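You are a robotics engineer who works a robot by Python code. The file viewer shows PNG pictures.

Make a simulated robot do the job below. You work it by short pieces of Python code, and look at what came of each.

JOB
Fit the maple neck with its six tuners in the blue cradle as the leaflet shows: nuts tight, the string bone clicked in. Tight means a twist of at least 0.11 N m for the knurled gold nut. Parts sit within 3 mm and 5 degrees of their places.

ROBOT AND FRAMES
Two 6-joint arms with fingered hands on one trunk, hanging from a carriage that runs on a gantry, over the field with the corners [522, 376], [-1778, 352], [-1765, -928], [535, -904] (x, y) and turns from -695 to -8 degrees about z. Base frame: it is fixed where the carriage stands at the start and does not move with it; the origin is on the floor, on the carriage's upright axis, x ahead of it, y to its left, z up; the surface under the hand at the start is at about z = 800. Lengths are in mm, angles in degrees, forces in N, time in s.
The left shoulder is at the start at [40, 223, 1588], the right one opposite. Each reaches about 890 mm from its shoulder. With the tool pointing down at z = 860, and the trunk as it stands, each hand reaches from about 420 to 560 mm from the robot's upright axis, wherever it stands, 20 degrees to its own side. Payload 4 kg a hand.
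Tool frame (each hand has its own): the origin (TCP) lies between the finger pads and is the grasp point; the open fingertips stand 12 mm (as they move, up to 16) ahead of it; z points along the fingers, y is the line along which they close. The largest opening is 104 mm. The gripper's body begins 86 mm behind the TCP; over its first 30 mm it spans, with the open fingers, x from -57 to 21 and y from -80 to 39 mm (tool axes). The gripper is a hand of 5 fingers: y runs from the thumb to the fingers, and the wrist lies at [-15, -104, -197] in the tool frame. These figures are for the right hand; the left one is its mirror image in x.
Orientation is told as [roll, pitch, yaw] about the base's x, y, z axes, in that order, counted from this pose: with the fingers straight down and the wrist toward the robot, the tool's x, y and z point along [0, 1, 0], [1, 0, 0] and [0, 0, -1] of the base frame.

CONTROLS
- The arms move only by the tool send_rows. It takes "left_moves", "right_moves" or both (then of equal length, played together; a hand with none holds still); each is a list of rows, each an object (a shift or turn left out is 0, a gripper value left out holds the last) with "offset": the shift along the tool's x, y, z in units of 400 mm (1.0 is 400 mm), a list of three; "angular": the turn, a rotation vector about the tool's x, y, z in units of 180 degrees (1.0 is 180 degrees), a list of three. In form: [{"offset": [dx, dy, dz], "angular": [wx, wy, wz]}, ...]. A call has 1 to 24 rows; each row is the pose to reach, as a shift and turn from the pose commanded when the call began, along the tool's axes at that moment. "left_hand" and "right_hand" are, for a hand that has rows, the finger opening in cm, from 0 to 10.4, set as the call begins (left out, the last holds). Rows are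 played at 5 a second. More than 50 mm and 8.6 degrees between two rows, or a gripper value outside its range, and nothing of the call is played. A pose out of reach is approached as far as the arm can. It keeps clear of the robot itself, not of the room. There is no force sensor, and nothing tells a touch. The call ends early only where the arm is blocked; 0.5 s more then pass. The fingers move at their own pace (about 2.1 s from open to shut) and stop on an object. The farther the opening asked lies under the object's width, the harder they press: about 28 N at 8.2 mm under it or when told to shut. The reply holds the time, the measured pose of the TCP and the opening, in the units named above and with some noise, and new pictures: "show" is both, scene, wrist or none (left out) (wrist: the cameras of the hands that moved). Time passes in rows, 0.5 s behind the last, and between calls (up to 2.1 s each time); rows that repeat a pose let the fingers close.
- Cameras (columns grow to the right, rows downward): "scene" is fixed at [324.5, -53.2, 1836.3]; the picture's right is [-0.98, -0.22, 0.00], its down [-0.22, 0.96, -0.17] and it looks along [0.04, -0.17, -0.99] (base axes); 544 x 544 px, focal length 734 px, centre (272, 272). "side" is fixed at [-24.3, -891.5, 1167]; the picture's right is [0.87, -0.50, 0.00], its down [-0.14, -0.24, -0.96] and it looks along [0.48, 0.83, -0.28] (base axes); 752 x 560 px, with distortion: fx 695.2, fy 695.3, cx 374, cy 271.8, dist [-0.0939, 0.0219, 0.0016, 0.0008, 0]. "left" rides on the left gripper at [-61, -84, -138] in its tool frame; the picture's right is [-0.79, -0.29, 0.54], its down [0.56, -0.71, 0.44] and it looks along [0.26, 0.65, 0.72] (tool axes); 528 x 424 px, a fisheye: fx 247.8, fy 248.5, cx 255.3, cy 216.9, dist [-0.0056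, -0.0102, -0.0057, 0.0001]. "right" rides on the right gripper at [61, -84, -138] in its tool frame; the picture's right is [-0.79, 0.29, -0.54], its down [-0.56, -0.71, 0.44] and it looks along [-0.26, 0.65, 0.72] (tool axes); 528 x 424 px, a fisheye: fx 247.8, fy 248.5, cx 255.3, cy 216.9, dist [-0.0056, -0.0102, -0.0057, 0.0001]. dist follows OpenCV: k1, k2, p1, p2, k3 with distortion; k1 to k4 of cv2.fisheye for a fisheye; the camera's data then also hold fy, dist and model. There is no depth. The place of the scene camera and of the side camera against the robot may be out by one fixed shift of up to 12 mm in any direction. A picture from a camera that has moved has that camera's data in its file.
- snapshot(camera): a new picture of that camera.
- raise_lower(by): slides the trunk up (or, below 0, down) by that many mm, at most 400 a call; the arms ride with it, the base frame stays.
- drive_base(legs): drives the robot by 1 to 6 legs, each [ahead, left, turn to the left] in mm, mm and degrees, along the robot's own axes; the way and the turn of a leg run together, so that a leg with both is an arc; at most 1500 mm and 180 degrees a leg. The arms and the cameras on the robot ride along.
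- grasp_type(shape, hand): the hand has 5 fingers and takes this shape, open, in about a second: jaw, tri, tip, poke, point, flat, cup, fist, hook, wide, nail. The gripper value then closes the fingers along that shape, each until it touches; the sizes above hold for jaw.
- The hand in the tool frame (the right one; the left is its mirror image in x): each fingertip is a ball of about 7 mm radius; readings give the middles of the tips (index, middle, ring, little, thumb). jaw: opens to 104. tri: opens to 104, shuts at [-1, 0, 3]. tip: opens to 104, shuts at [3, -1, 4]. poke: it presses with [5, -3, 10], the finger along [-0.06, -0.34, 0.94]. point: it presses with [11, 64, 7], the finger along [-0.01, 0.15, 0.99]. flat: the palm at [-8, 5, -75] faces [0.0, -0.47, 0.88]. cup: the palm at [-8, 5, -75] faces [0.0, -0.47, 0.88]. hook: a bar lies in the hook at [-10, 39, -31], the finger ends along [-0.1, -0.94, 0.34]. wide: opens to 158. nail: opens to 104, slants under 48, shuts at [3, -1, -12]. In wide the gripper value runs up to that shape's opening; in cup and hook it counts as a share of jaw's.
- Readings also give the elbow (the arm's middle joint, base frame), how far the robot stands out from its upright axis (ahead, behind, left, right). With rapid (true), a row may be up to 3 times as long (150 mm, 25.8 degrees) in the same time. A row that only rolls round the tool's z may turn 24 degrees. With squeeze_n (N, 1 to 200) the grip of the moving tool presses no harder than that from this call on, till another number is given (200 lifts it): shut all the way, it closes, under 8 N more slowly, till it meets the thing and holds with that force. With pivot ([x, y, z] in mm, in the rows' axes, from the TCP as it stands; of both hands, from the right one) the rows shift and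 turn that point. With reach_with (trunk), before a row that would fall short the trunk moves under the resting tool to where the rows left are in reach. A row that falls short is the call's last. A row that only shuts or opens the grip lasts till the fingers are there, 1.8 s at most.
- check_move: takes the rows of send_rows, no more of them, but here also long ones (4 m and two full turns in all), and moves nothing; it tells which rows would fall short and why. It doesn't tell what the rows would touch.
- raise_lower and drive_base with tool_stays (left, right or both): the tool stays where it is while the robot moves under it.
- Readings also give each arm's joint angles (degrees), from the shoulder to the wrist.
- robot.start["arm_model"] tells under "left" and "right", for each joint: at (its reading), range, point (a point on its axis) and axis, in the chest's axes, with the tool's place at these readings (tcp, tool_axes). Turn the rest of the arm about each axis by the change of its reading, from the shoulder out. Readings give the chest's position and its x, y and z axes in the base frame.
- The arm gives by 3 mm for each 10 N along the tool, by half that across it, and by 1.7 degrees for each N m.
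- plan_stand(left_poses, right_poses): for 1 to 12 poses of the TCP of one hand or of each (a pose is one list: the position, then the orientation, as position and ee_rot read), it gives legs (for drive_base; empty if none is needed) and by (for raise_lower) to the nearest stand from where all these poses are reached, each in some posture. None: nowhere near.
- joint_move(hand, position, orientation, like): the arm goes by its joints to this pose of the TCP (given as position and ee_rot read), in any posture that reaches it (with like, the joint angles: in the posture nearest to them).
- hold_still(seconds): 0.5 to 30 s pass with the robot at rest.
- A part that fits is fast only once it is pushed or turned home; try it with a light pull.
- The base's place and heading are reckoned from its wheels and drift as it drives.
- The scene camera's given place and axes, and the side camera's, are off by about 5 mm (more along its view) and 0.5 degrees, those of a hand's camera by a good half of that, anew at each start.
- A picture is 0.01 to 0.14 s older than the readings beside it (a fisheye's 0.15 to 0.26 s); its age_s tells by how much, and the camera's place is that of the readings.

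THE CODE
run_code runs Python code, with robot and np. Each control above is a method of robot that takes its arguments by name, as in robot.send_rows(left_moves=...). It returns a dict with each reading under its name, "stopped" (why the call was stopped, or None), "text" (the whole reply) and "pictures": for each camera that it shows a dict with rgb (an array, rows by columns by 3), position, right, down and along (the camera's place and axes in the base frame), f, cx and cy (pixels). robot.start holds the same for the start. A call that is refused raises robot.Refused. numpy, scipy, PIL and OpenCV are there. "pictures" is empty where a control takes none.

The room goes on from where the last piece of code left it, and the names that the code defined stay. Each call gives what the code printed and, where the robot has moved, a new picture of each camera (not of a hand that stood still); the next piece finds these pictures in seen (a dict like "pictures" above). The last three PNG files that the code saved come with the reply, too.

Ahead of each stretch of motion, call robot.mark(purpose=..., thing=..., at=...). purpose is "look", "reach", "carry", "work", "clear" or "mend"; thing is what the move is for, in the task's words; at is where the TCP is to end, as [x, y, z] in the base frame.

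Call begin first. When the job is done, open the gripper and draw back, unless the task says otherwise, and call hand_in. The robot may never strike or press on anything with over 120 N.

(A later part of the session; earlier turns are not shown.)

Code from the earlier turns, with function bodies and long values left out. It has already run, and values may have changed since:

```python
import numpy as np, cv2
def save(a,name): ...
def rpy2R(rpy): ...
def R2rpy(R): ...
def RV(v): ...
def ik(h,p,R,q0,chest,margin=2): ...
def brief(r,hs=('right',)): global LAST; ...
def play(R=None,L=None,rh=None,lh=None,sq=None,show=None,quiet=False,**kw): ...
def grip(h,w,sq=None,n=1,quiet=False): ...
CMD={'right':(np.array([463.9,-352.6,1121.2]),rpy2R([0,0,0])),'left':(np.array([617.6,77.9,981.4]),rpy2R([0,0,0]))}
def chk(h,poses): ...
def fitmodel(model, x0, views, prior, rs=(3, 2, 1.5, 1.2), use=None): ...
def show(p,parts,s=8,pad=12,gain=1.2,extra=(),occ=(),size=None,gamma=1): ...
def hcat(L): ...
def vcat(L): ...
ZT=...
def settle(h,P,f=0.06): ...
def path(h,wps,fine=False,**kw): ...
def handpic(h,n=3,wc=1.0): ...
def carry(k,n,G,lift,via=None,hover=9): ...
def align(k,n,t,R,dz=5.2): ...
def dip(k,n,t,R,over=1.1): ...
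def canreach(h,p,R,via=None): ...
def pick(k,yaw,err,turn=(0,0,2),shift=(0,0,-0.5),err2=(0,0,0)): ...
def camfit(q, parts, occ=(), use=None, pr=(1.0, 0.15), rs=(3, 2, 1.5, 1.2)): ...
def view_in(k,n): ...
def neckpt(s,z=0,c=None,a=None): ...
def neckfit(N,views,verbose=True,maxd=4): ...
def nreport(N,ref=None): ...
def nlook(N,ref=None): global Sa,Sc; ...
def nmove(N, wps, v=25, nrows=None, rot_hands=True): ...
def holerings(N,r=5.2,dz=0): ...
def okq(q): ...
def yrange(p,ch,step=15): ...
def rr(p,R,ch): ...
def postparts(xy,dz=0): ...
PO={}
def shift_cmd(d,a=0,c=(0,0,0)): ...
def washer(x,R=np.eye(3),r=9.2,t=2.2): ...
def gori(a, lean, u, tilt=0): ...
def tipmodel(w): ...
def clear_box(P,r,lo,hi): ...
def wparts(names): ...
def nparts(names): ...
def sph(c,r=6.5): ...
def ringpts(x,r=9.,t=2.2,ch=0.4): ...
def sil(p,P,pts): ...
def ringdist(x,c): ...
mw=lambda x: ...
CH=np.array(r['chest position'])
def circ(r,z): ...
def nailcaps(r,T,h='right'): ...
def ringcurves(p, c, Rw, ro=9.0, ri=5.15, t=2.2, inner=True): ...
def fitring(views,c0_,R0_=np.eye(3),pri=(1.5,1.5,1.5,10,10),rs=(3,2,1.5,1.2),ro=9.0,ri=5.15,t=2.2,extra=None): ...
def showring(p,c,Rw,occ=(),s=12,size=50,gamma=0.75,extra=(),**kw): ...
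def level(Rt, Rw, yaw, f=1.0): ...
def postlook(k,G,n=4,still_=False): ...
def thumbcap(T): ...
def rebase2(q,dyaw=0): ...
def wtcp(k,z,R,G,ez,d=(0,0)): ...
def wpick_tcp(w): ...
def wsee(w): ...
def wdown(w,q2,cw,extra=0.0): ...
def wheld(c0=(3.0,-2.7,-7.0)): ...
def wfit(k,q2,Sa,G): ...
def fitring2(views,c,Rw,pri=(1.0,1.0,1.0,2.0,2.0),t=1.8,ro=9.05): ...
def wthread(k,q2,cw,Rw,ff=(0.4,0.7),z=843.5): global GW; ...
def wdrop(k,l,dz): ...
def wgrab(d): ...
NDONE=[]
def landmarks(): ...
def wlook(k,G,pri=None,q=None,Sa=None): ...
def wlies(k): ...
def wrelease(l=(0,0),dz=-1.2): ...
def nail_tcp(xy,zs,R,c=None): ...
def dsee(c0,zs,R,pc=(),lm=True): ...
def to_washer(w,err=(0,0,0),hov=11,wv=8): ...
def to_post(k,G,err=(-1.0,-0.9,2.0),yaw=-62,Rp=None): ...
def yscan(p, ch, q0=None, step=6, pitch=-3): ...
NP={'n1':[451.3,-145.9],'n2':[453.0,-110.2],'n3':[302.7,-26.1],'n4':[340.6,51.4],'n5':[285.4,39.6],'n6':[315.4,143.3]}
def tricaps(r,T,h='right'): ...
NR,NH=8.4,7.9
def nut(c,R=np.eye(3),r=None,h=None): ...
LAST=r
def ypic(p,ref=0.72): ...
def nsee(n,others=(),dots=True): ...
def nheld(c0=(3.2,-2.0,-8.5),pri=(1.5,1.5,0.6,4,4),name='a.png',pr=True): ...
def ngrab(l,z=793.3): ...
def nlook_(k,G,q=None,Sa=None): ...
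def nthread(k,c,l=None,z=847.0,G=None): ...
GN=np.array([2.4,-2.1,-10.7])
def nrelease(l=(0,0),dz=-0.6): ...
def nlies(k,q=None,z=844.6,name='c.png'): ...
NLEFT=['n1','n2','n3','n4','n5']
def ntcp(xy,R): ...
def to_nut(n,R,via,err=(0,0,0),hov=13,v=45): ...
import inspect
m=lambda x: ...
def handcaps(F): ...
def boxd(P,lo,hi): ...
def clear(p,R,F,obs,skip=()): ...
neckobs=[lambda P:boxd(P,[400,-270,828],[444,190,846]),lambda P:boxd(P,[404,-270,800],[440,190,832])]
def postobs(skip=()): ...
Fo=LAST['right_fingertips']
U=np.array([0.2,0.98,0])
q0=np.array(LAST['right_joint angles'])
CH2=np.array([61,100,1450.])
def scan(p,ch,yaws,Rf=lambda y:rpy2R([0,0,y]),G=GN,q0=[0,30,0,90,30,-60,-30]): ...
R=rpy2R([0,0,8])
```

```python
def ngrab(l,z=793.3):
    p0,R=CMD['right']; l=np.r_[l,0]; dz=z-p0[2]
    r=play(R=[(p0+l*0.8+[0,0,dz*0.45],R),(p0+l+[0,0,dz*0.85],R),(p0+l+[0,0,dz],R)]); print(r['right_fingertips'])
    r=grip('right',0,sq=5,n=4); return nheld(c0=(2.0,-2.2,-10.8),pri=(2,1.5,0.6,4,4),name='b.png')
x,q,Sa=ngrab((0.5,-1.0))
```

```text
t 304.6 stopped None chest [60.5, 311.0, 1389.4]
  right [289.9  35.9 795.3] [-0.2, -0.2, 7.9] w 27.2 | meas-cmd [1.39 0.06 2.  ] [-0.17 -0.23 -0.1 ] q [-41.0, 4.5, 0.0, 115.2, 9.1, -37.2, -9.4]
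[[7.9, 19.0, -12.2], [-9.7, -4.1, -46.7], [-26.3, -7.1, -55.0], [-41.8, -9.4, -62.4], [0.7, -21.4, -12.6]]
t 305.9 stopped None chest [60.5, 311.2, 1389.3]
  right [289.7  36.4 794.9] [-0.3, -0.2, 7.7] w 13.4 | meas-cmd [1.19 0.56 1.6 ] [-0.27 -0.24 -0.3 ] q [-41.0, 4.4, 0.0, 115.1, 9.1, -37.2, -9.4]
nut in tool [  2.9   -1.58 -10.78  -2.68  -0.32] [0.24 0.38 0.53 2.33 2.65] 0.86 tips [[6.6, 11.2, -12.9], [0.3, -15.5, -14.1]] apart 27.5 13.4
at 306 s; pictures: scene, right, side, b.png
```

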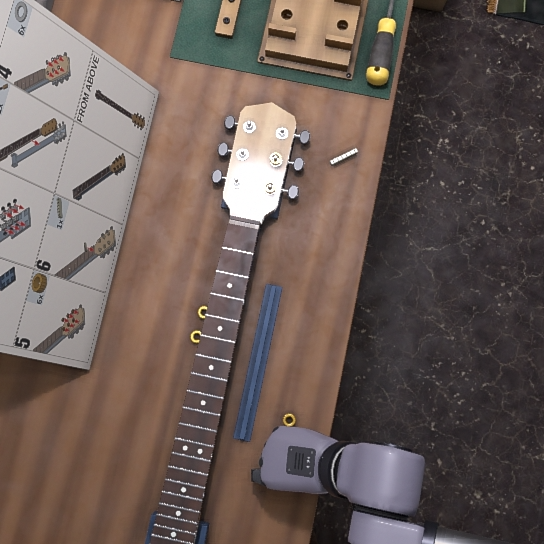

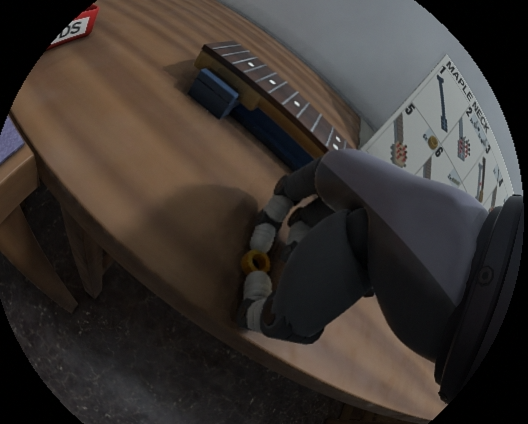

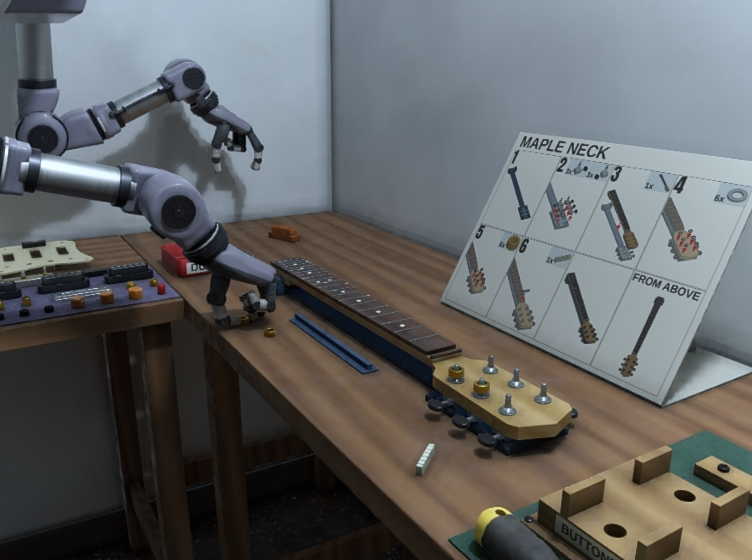

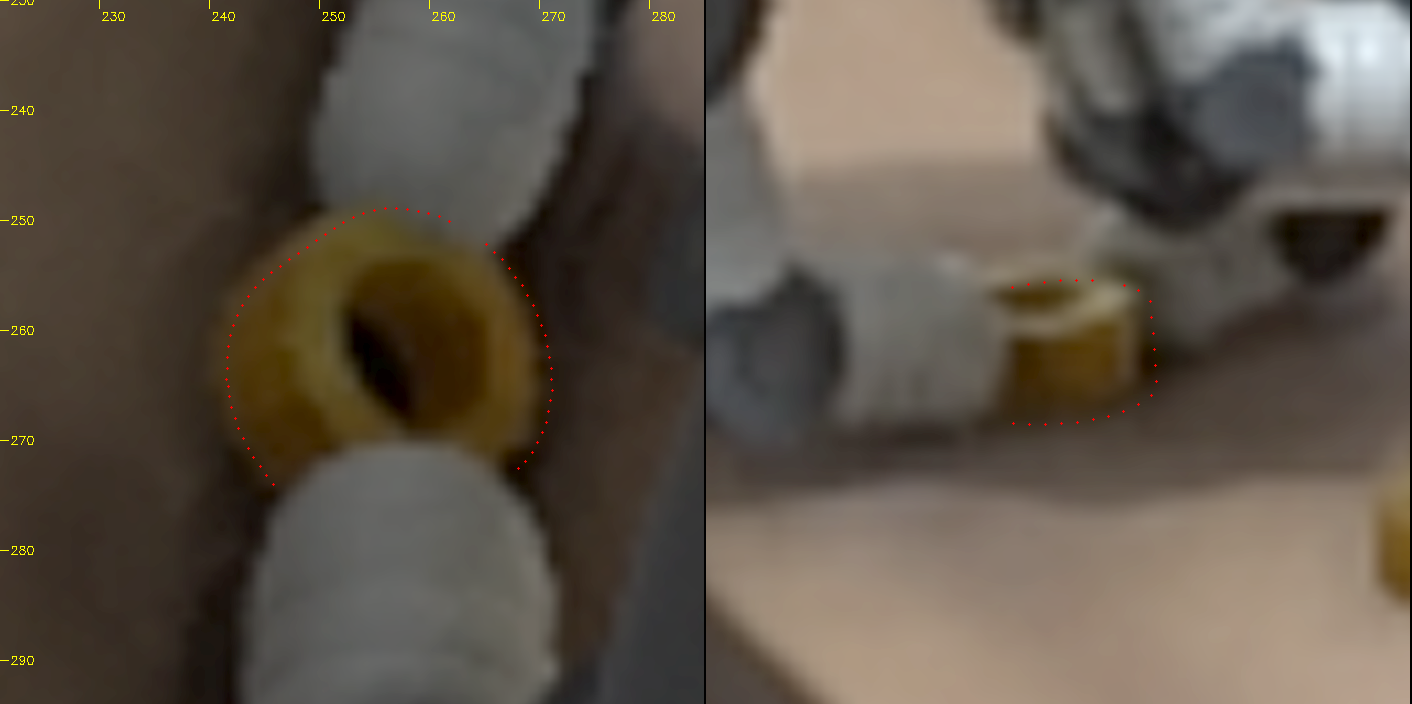

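```python
def ncarry(k,R,G,via,err=(1.2,0,1.4),lift=True):
    p0,R0_=CMD['right']; tg=np.r_[PO[k],862.4]-R@G-np.array(err)
    robot.mark(purpose='carry',thing='knurled gold nut',at=(np.r_[PO[k],845]-R@G).tolist())
    P0=[(p0+[0,0,4],R0_),(p0+[0,0,11],R0_)] if lift else []
    keep=CMD['right']
    if lift: CMD['right']=P0[-1]
    d=via[-1][0]-tg; d[2]=0; d=d/np.linalg.norm(d)
    try: P=path('right',via+[(tg+d*14+[0,0,13],R,28),(tg+[0,0,7],R,14),(tg,R,8)],v=45,w=8)
    finally: CMD['right']=keep
    P=settle('right',P0+P); return P
G5=np.array([3.3,-1.9,-10.8]); k='N1'; R=rpy2R([0,0,-18]); p0,Rn=CMD['right']
P=ncarry(k,R,G5,[(p0+[2,-3,26],Rn,16),(np.array([322.,-130,828]),rpy2R([0,0,-2]),45),(np.array([345.,-350,864]),rpy2R([0,0,-14]),45)])
c=chk('right',P); print(len(P),c)
for p,R_ in P: print(p.round(1),np.round(R2rpy(R_),1))
assert c.startswith('every')
r=play(R=P)
q2,Sa,c,x=nlook_(k,G5)
```

```text
19 every row is in reach
[288.5  35.8 797.3] [0. 0. 8.]
[288.5  35.8 804.3] [0. 0. 8.]
[289.4  34.5 811.1] [0. 0. 8.]
[294.2  13.5 820.3] [0.  0.  6.8]
[302.3 -28.2 822.6] [0.  0.  4.3]
[310.6 -71.1 824.9] [0.  0.  1.6]
[ 318.7 -112.9  827.1] [ 0.  0. -1.]
[ 324.7 -155.8  832.2] [ 0.   0.  -3.4]
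[ 329.1 -197.6  839.1] [ 0.   0.  -5.7]
[ 333.6 -240.6  846.1] [ 0.  0. -8.]
[ 337.9 -282.4  852.9] [  0.    0.  -10.3]
[ 342.3 -324.2  859.8] [  0.    0.  -12.6]
[ 351.5 -358.5  863.8] [  0.    0.  -14.6]
[ 367.2 -379.8  863.6] [  0.   0. -16.]
[ 383.3 -401.5  863.3] [  0.    0.  -17.4]
[ 394.1 -415.9  860.1] [  0.   0. -18.]
[ 398.1 -421.4  853.7] [  0.   0. -18.]
[ 398.2 -421.4  850.4] [  0.   0. -18.]
[ 398.2 -421.4  850.2] [  0.   0. -18.]
t 309.9 stopped None chest [60.5, 311.2, 1389.4]
  right [ 399.6 -421.8  851.4] [0.1, -0.2, -18.1] w 12.2 | meas-cmd [ 1.44 -0.39  1.2 ] [ 0.03 -0.22 -0.1 ] q [-10.8, 57.4, 0.0, 60.7, 77.4, -28.7, -17.3]
camfit [-0.84 -0.33 -0.05  0.05 -0.17  0.21] [0.05 0.05 0.11 0.09 0.06 0.03] 0.64 tcp-cmd [ 0.08 -0.9   0.93]
nut in tool [  2.88  -1.56 -10.57   6.14   3.1 ] [0.11 0.19 0.21 1.47 1.86] 0.71 off [ -0.99  -1.4  861.7 ] apart 26.4
at 310 s; pictures: scene, right, side, b.png, a.png
```

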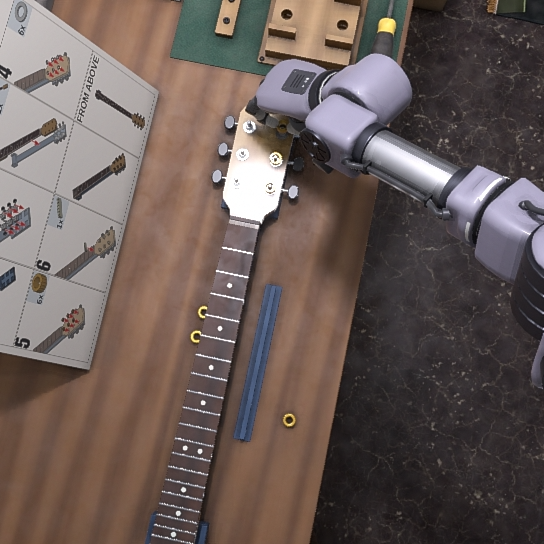

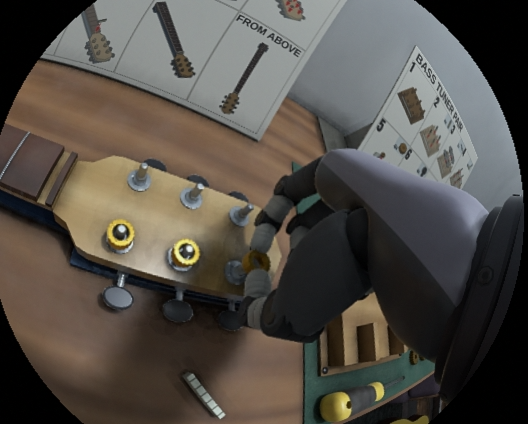

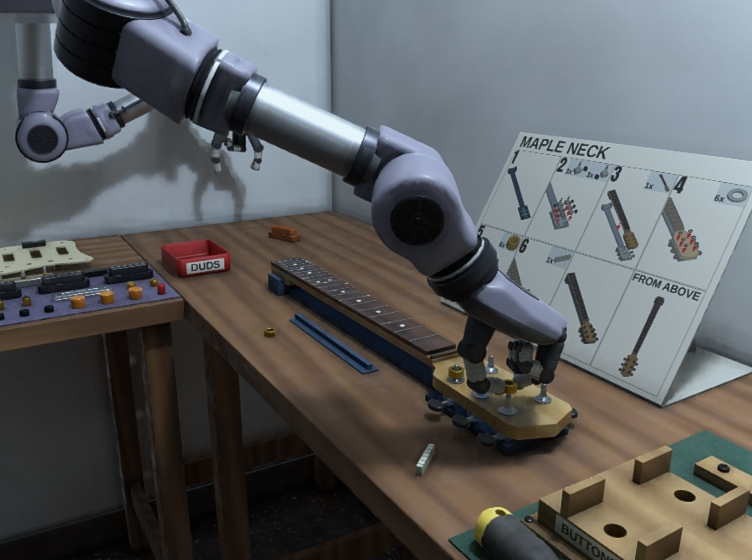

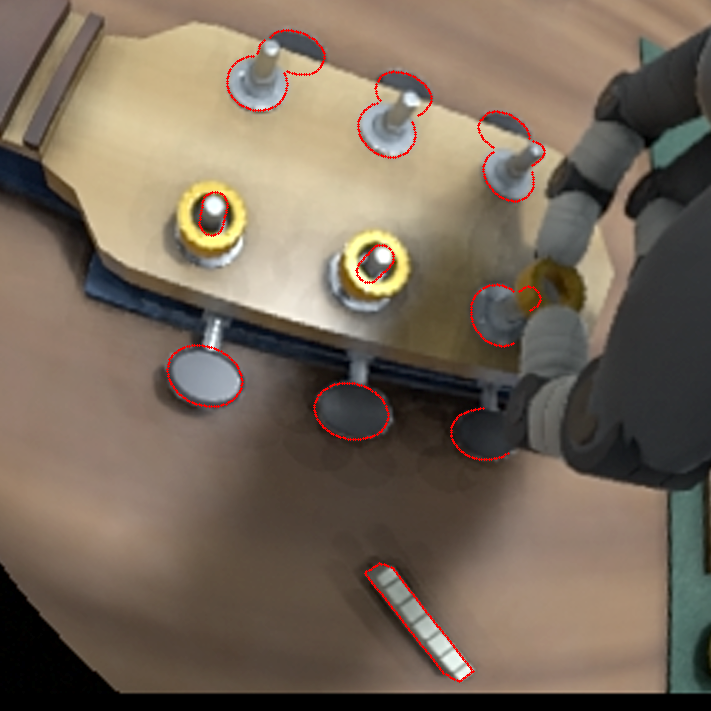

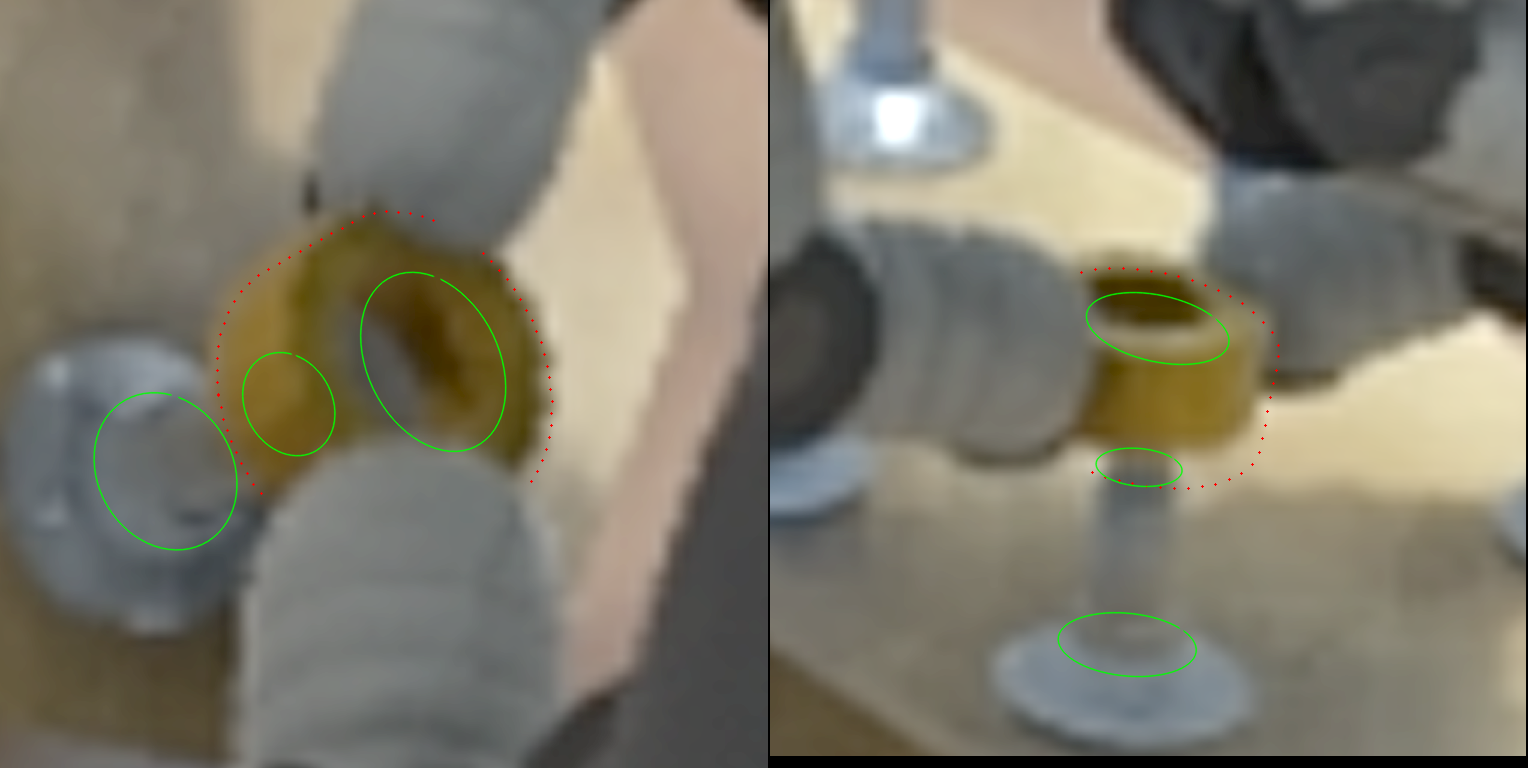

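```python
def nfit(k,G,q2,Sa,pri=(1.2,1.2,1.2,2,2),Rn=np.eye(3)):
    T=q2['T']; occ=nailcaps(LAST,T)
    m=lambda x:nut(T[0]+T[1]@x[:3],RV([x[3],x[4],0])@Rn,r=NR+0.1,h=NH+0.1)
    pc=[('c',np.r_[PO[k],838],np.r_[PO[k],852.5],3.3)] if (T[0]+T[1]@G)[2]<855 else []
    x,sd,rms=fitmodel(m,[*G,0,0],[(q2,occ+pc),(ypic(q2),occ+pc),(Sa,occ+pc)],pri,rs=(2,1.5,1.2)); c=T[0]+T[1]@x[:3]
    print('nut in tool',x,sd,round(rms,2),'off',c-np.r_[PO[k],0])
    ex=[circ(3,853.9)+[*PO[k],0],circ(4.85,840)+[*PO[k],0],circ(5,NH/2)@(RV([x[3],x[4],0])@Rn).T+c]
    save(hcat([show(q2,m(x),s=12,size=64,gamma=0.65,occ=occ,extra=ex),show(Sa,m(x),s=14,size=54,gamma=0.65,occ=occ,extra=ex)]),'a.png'); return c,x
c,x=nfit(k,np.array([3.8,-2.7,-12.3]),q2,Sa)
```

```text
nut in tool [  3.52  -2.19 -11.61   6.47   2.28] [0.09 0.13 0.18 1.06 1.26] 0.82 off [ -1.4   -0.61 862.74]
at 310 s; pictures: a.png
```

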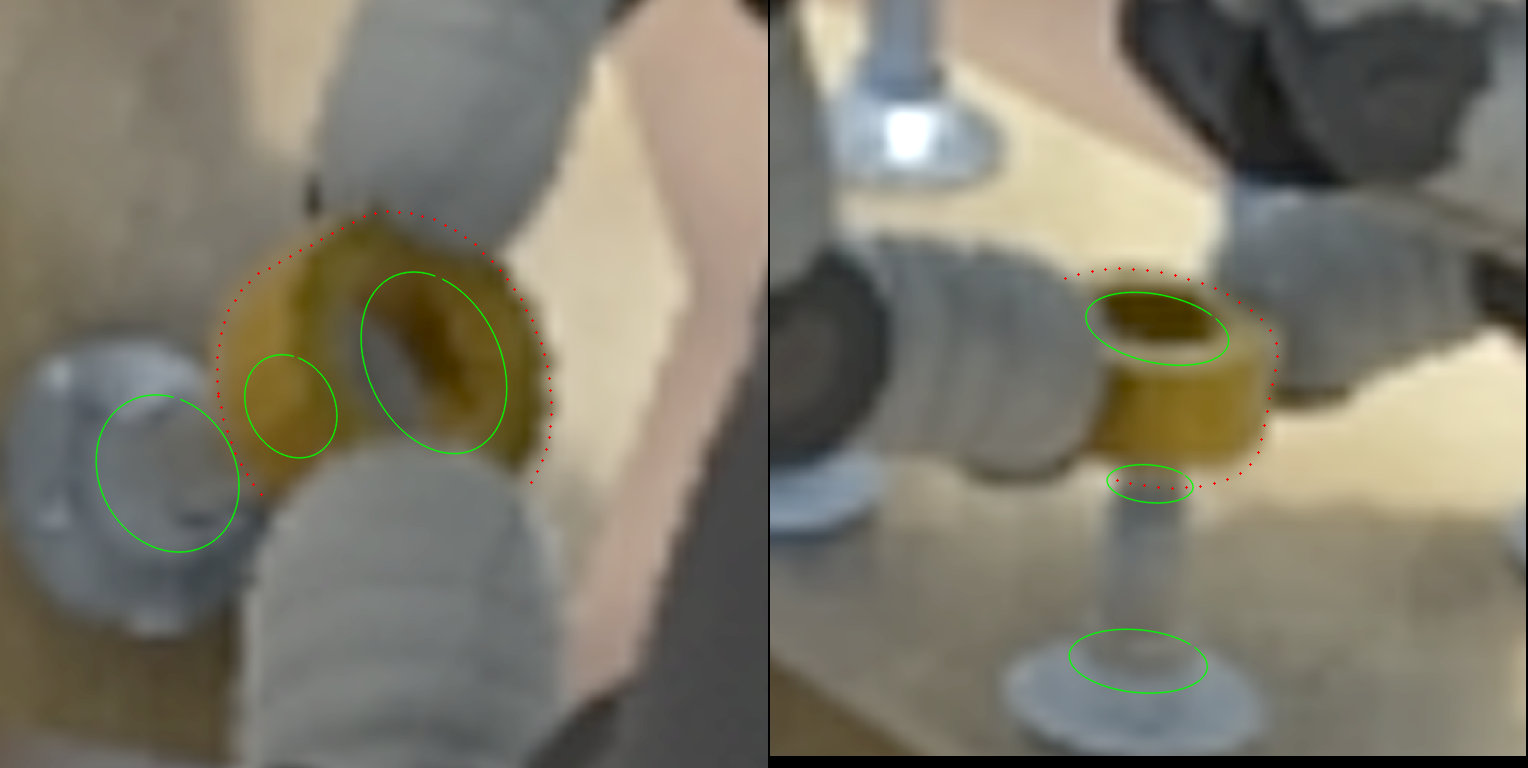

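```python
G5=np.array([3.7,-2.5,-12.0]); c=np.r_[PO[k]+np.array([-1.6,-0.2]),863.2]
q2,Sa,c,x=nthread(k,c,l=(1.4,0.3),z=846.3,G=G5)
```

```text
t 311.2 stopped None chest [60.4, 311.2, 1389.4]
  right [ 401.  -422.8  835. ] [0.0, -0.2, -18.1] w 11.8 | meas-cmd [ 1.44 -1.69  1.7 ] [-0.06 -0.19 -0.1 ] q [-6.3, 54.5, 0.0, 55.7, 77.8, -29.7, -22.9]
camfit [ 0.38 -0.11 -0.7   0.14 -0.06  0.11] [0.05 0.04 0.11 0.09 0.06 0.04] 0.71 tcp-cmd [ 1.03 -1.1   0.19]
nut in tool [  3.37  -2.9  -12.41  -1.2    3.75] [0.1  0.15 0.16 1.64 1.98] 0.7 off [  0.26  -0.43 845.89] apart 26.4
at 311 s; pictures: scene, right, side, b.png, a.png
```

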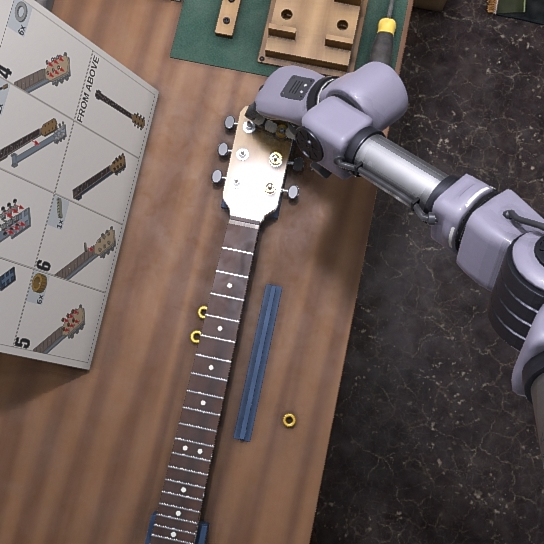

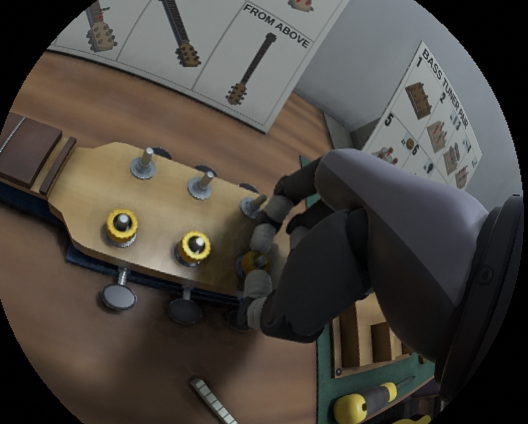

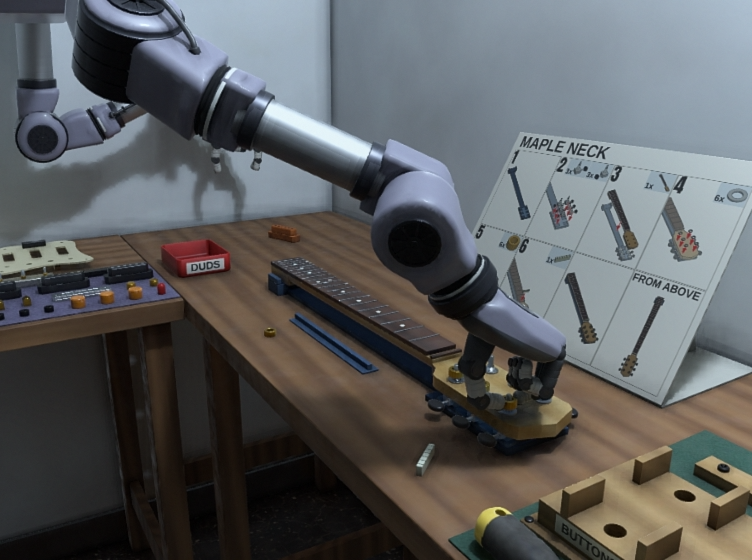

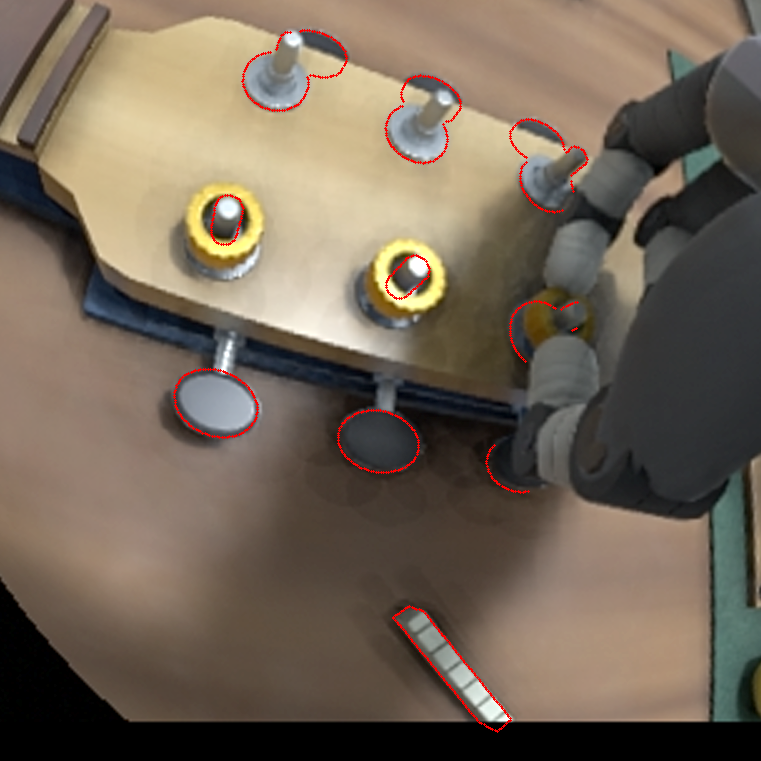

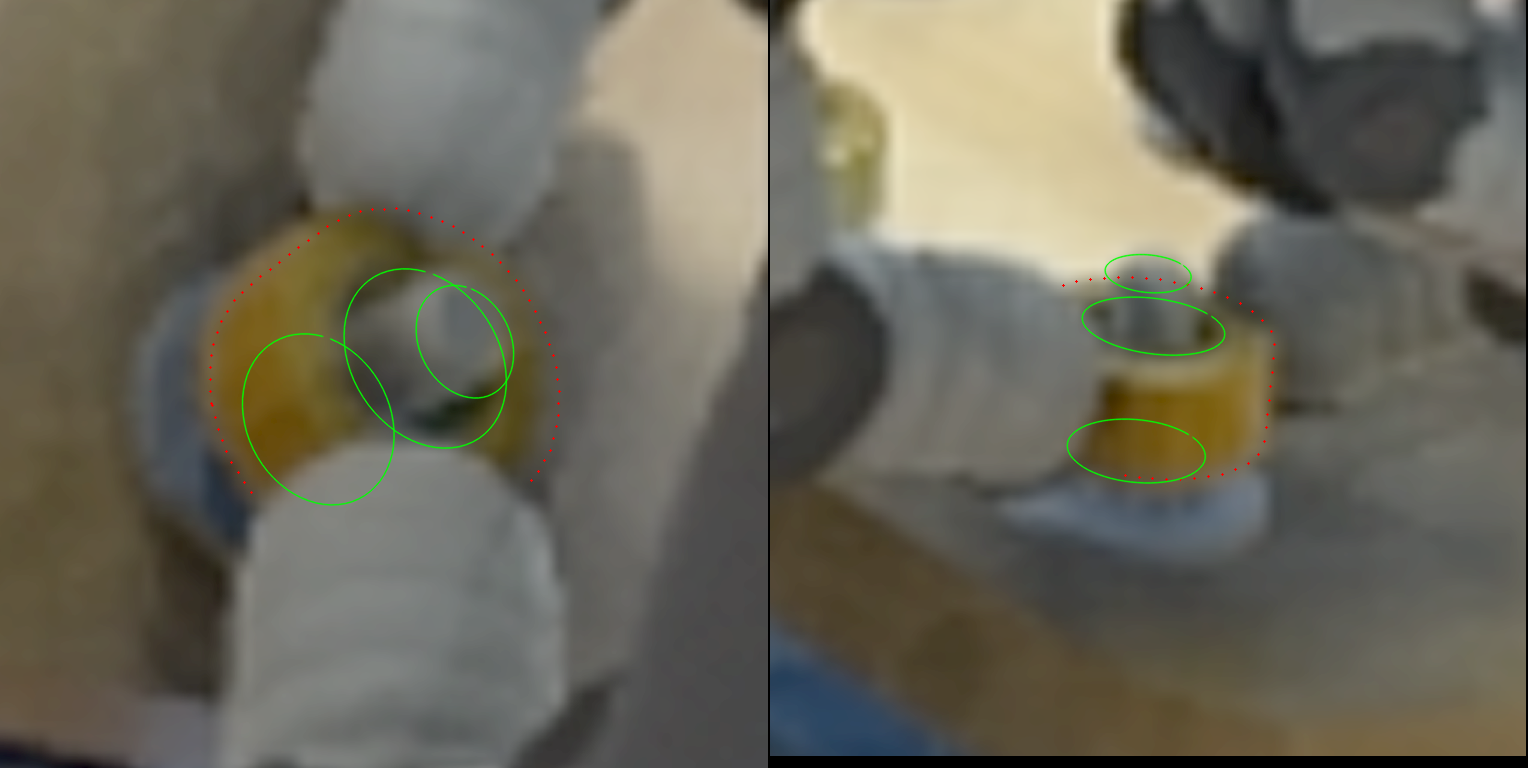

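```python
print(clear(q2['T'][0],q2['T'][1],Fo,postobs(['N1'])))
nrelease(l=(0,0.2),dz=-0.6)
NDONE.append('N1'); NLEFT.remove('n5')
q=handpic('right',5); q2=camfit(q,landmarks(),nailcaps(LAST,q['T'])+thumbcap(q['T']),pr=(2,0.15),rs=(4,3,2,1.5,1.2))
x=nlies('N1',q2); brief(LAST)
```

```text
{'itip': 3.6, 'imid': 1.3, 'iprox': 10.5, 'ttip': 27.0, 'tprox': 31.7, 'tmeta': 49.2, 'mid': 24.7, 'ring': 46.8, 'lit': 70.3}
camfit [ 0.56 -1.27 -0.45  0.1  -0.25  0.22] [0.06 0.07 0.13 0.09 0.07 0.04] 0.72 tcp-cmd [ 1.25 -1.45  0.81]
nut N1 z 845.57 [ 0.34 -0.15  0.97 -1.52  4.23] [0.12 0.11 0.18 1.9  1.86] 0.7
t 314.0 stopped None chest [60.5, 311.2, 1389.4]
  right [ 400.1 -420.8  863. ] [0.0, -0.2, -18.1] w 26.3 | meas-cmd [0.54 0.11 2.3 ] [-0.06 -0.19 -0.1 ] q [-13.3, 59.1, 0.0, 63.8, 76.1, -28.0, -13.0]
at 314 s; pictures: scene, right, side, c.png
```

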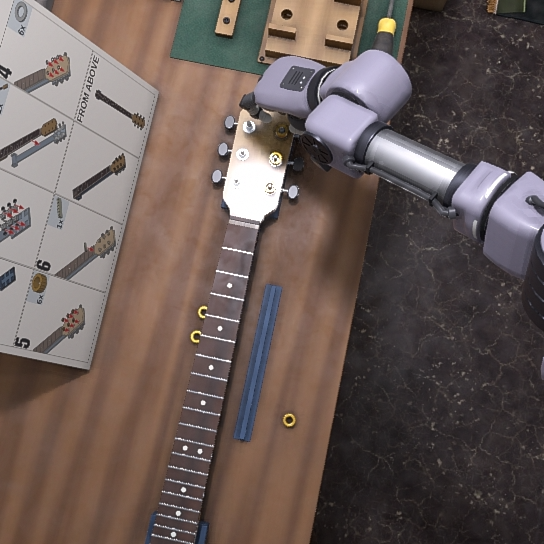

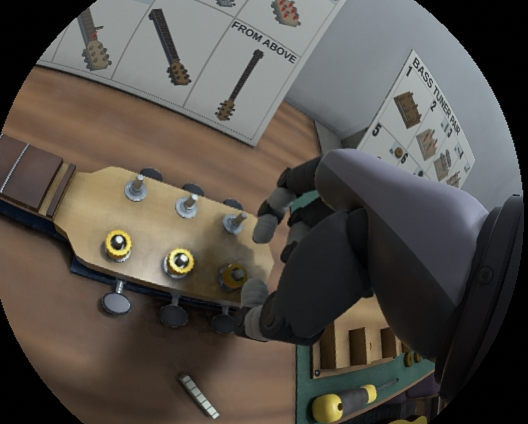

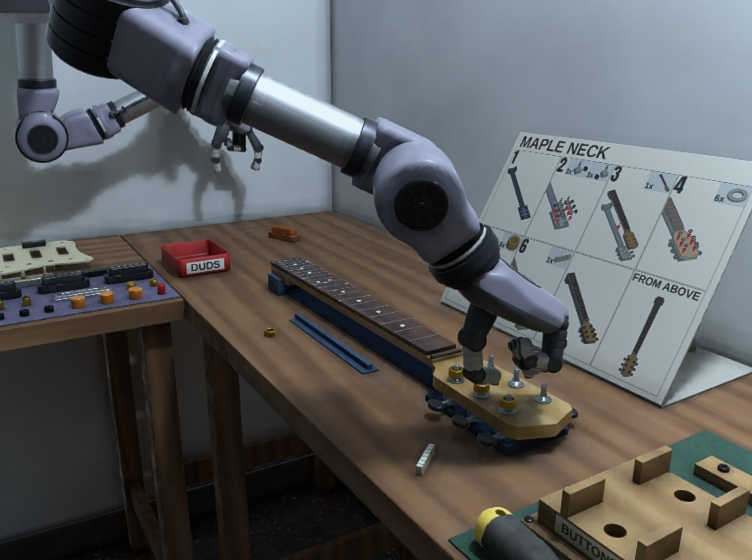

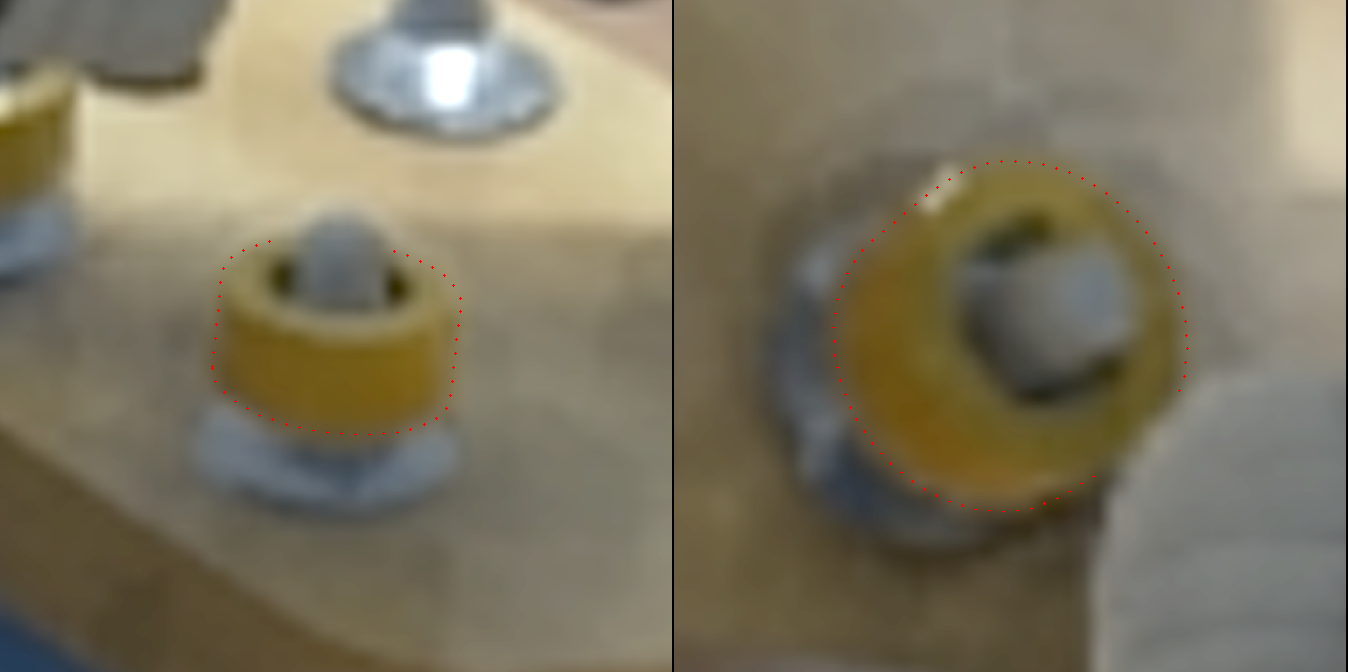

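```python
R=rpy2R([0,0,14])
q2,x,togo=to_nut('n3',R,[(np.array([372.,-365,870]),rpy2R([0,0,-13]),45),(np.array([315.,-110,843]),rpy2R([0,0,10]),45)],hov=9)
```

```text
t 317.0 stopped None chest [60.5, 311.2, 1389.4]
  right [306.5 -28.9 806.6] [-0.2, -0.2, 13.7] w 26.3 | meas-cmd [ 0.92 -0.32  3.25] [-0.15 -0.24 -0.3 ] q [-40.8, 22.8, 0.0, 114.5, 21.9, -35.3, -6.6]
13 [[8.7, 18.6, -12.4], [-10.3, -3.7, -46.9], [-25.6, -6.9, -56.8], [-42.3, -10.5, -61.6], [0.3, -21.7, -13.5]]
pnp 5 [-0.39 -0.85 -0.23  0.02 -0.   -0.02] rms 0.07 tcp-cmd [ 0.01 -1.01  1.92]
nut [303.09 -26.01] [0.11 0.1 ] 0.77
to go [  0.38   1.1  -10.92] cmd z 803.3544838369264
at 317 s; pictures: scene, right, side, a.png
```

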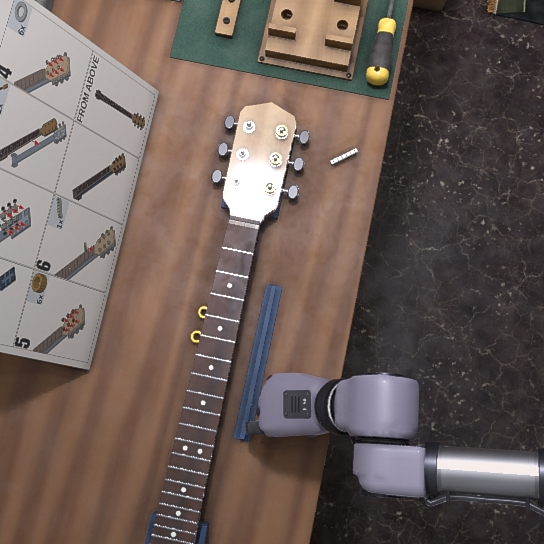

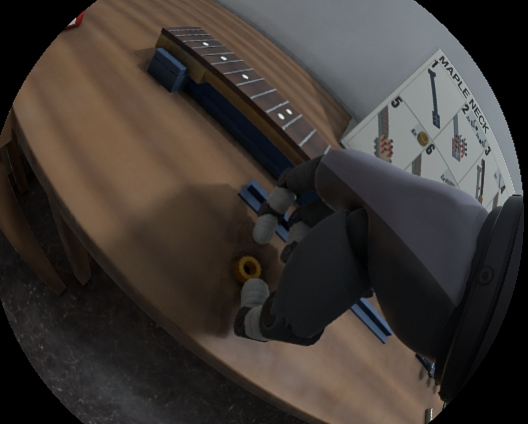

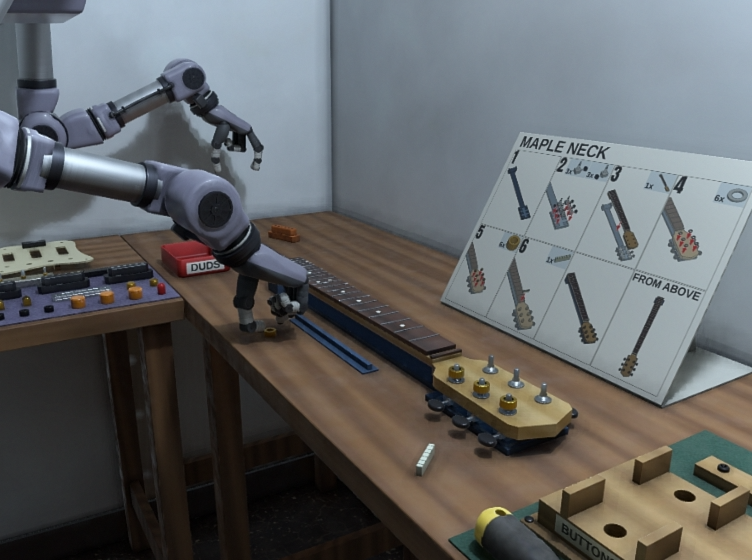

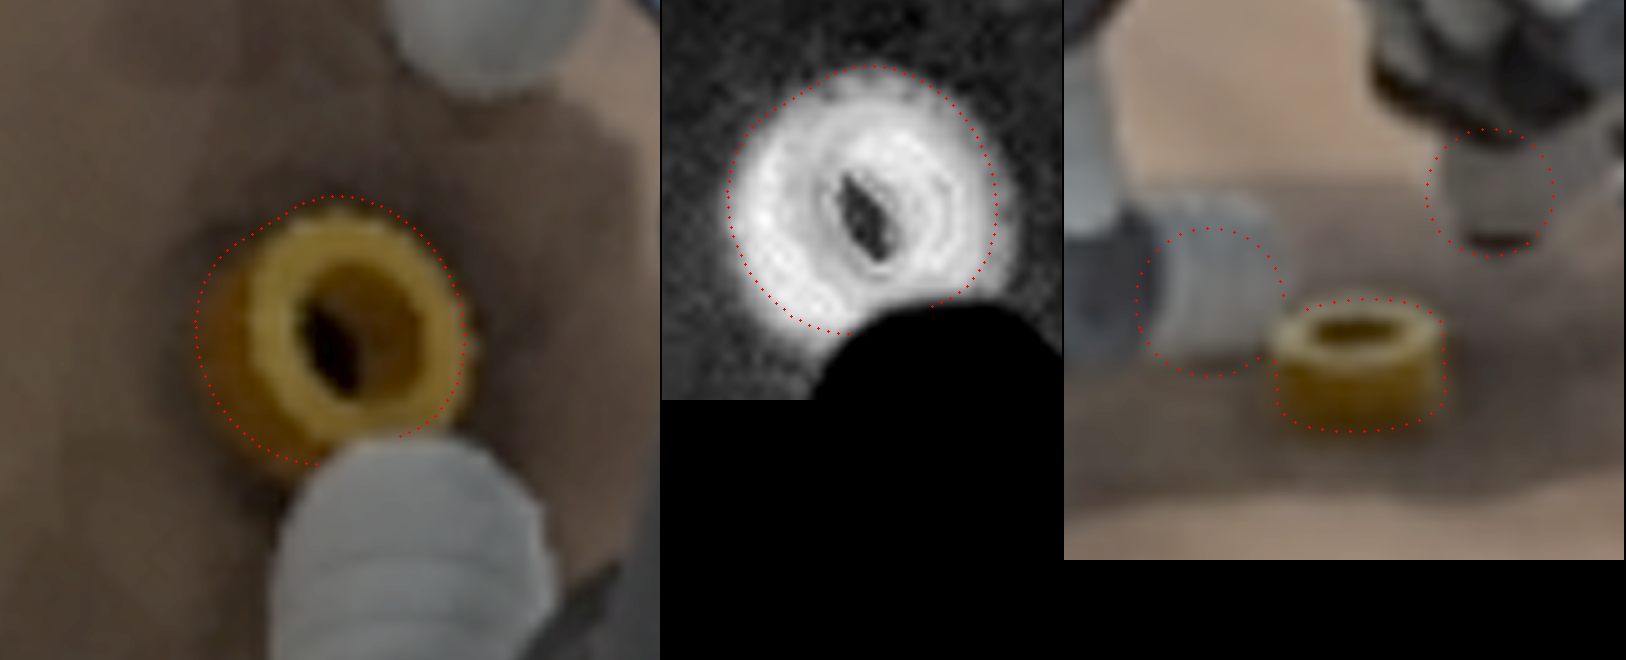

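```python
x,q,Sa=ngrab((0.3,0.3),z=792.5)
```

```text
t 317.8 stopped None chest [60.5, 311.2, 1389.4]
  right [308.4 -30.8 796.5] [-0.2, -0.1, 13.7] w 26.3 | meas-cmd [ 2.52 -2.52  4.  ] [-0.17 -0.14 -0.3 ] q [-39.6, 21.8, 0.0, 112.3, 22.9, -34.6, -8.7]
[[8.7, 18.6, -12.4], [-10.3, -3.7, -46.9], [-25.6, -6.9, -56.8], [-42.3, -10.5, -61.6], [0.3, -21.7, -13.5]]
t 319.9 stopped None chest [60.5, 311.2, 1389.4]
  right [308.5 -30.7 796.7] [-0.2, -0.1, 13.7] w 11.8 | meas-cmd [ 2.62 -2.42  4.2 ] [-0.17 -0.14 -0.3 ] q [-39.6, 21.8, 0.0, 112.3, 22.9, -34.6, -8.6]
nut in tool [  3.01  -1.71 -10.85  -1.51  -2.82] [0.24 0.39 0.52 2.46 2.89] 0.72 tips [[6.9, 10.0, -11.7], [0.0, -15.9, -14.7]] apart 27.0 11.8
at 320 s; pictures: scene, right, side, b.png
```

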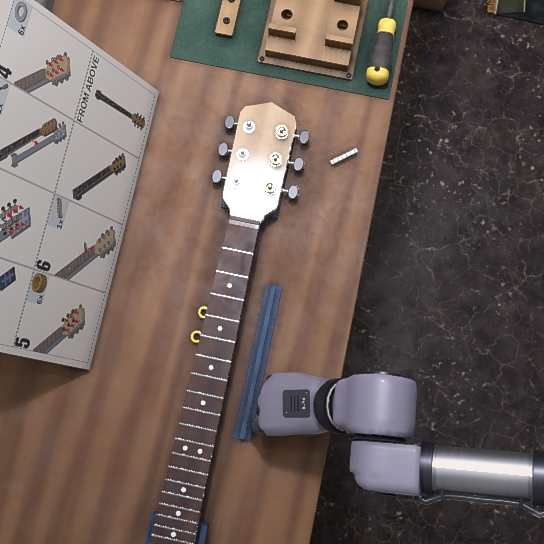

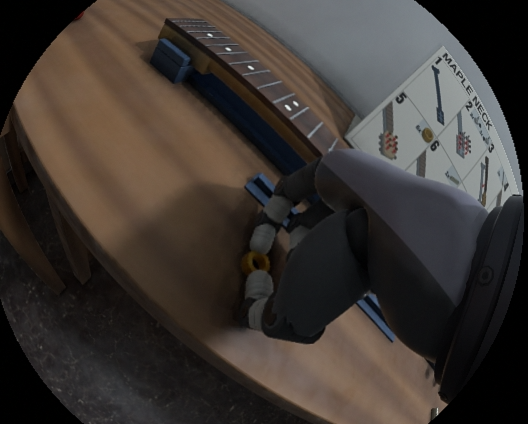

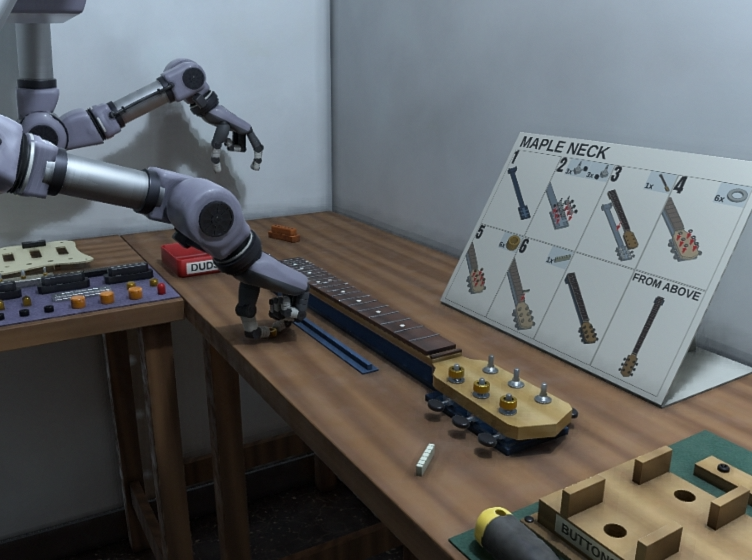

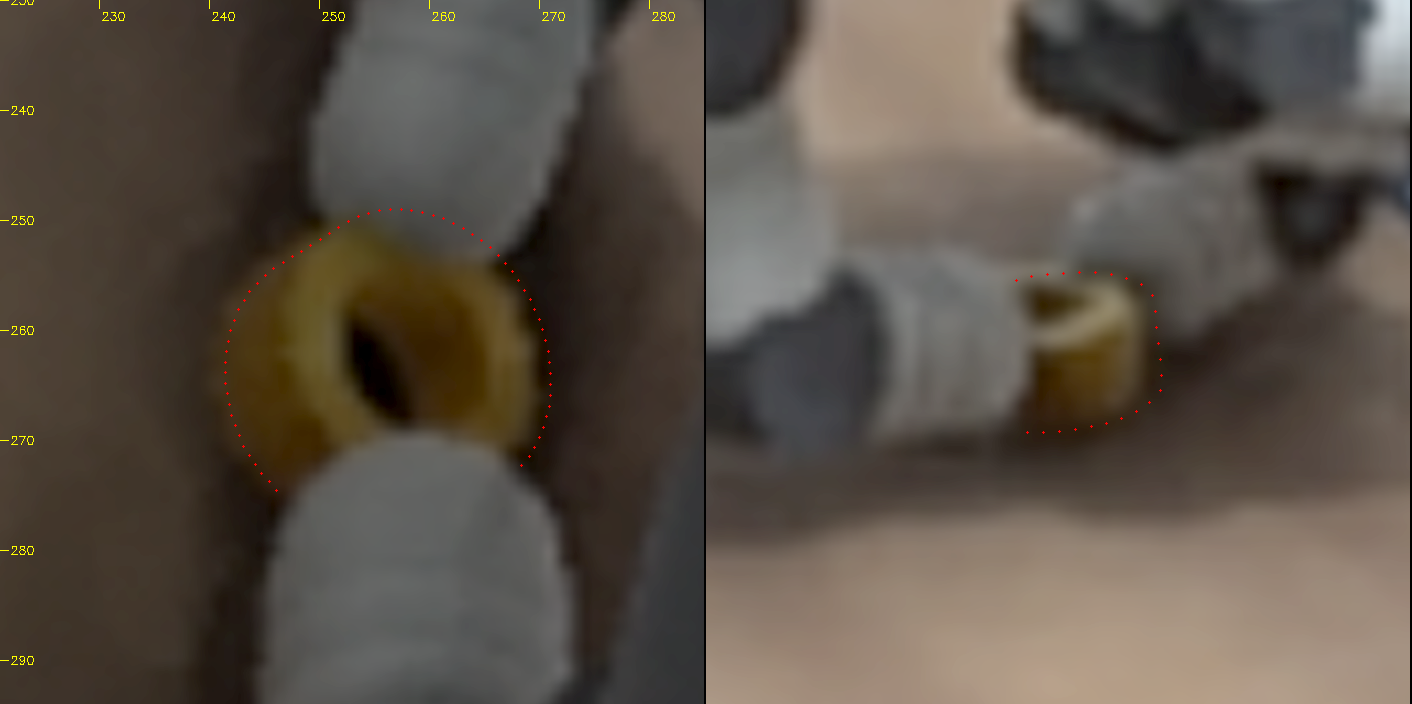

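```python
G3=np.array([3.5,-2.2,-11.5]); k='F1'; R=rpy2R([0,0,18]); p0,Rn=CMD['right']
robot.mark(purpose='carry',thing='knurled gold nut',at=(np.r_[PO[k],845]-R@G3).tolist())
r=play(R=[(p0+[0,0,4],Rn),(p0+[0,0,11],Rn),(p0+[5,-2,19],Rn),(p0+[16,-6,24],rpy2R([0,0,16]))])
x,q,Sa=nheld(c0=(3.3,-2.0,-11.2),pri=(2,1.5,0.6,4,4),name='b.png')
print(LAST['robot x, y, heading'],LAST['stands out'],LAST['trunk travel left (down, up)'],LAST['left_position'],LAST['left_elbow'])
B0=dict(LAST)
```

```text
t 321.4 stopped None chest [60.4, 311.3, 1389.4]
  right [323.5 -35.7 818.4] [-0.2, 0.0, 15.8] w 11.8 | meas-cmd [ 1.62 -1.42  1.9 ] [-0.19 -0.05 -0.2 ] q [-38.7, 25.8, 0.0, 115.3, 25.1, -37.8, -7.5]
nut in tool [  3.16  -2.71 -10.71   6.5   10.74] [0.25 0.39 0.56 2.06 1.67] 0.81 tips [[6.9, 10.0, -11.7], [0.0, -15.9, -14.7]] apart 27.0 11.8
[62.0, 312.1, 0.1] [491.0, 202.0, 351.0, 441.0] [-563.0, 237.0] [481.4, 599.3, 952.0] [82.3, 564.0, 1047.9]
at 321 s; pictures: scene, right, side, b.png
```

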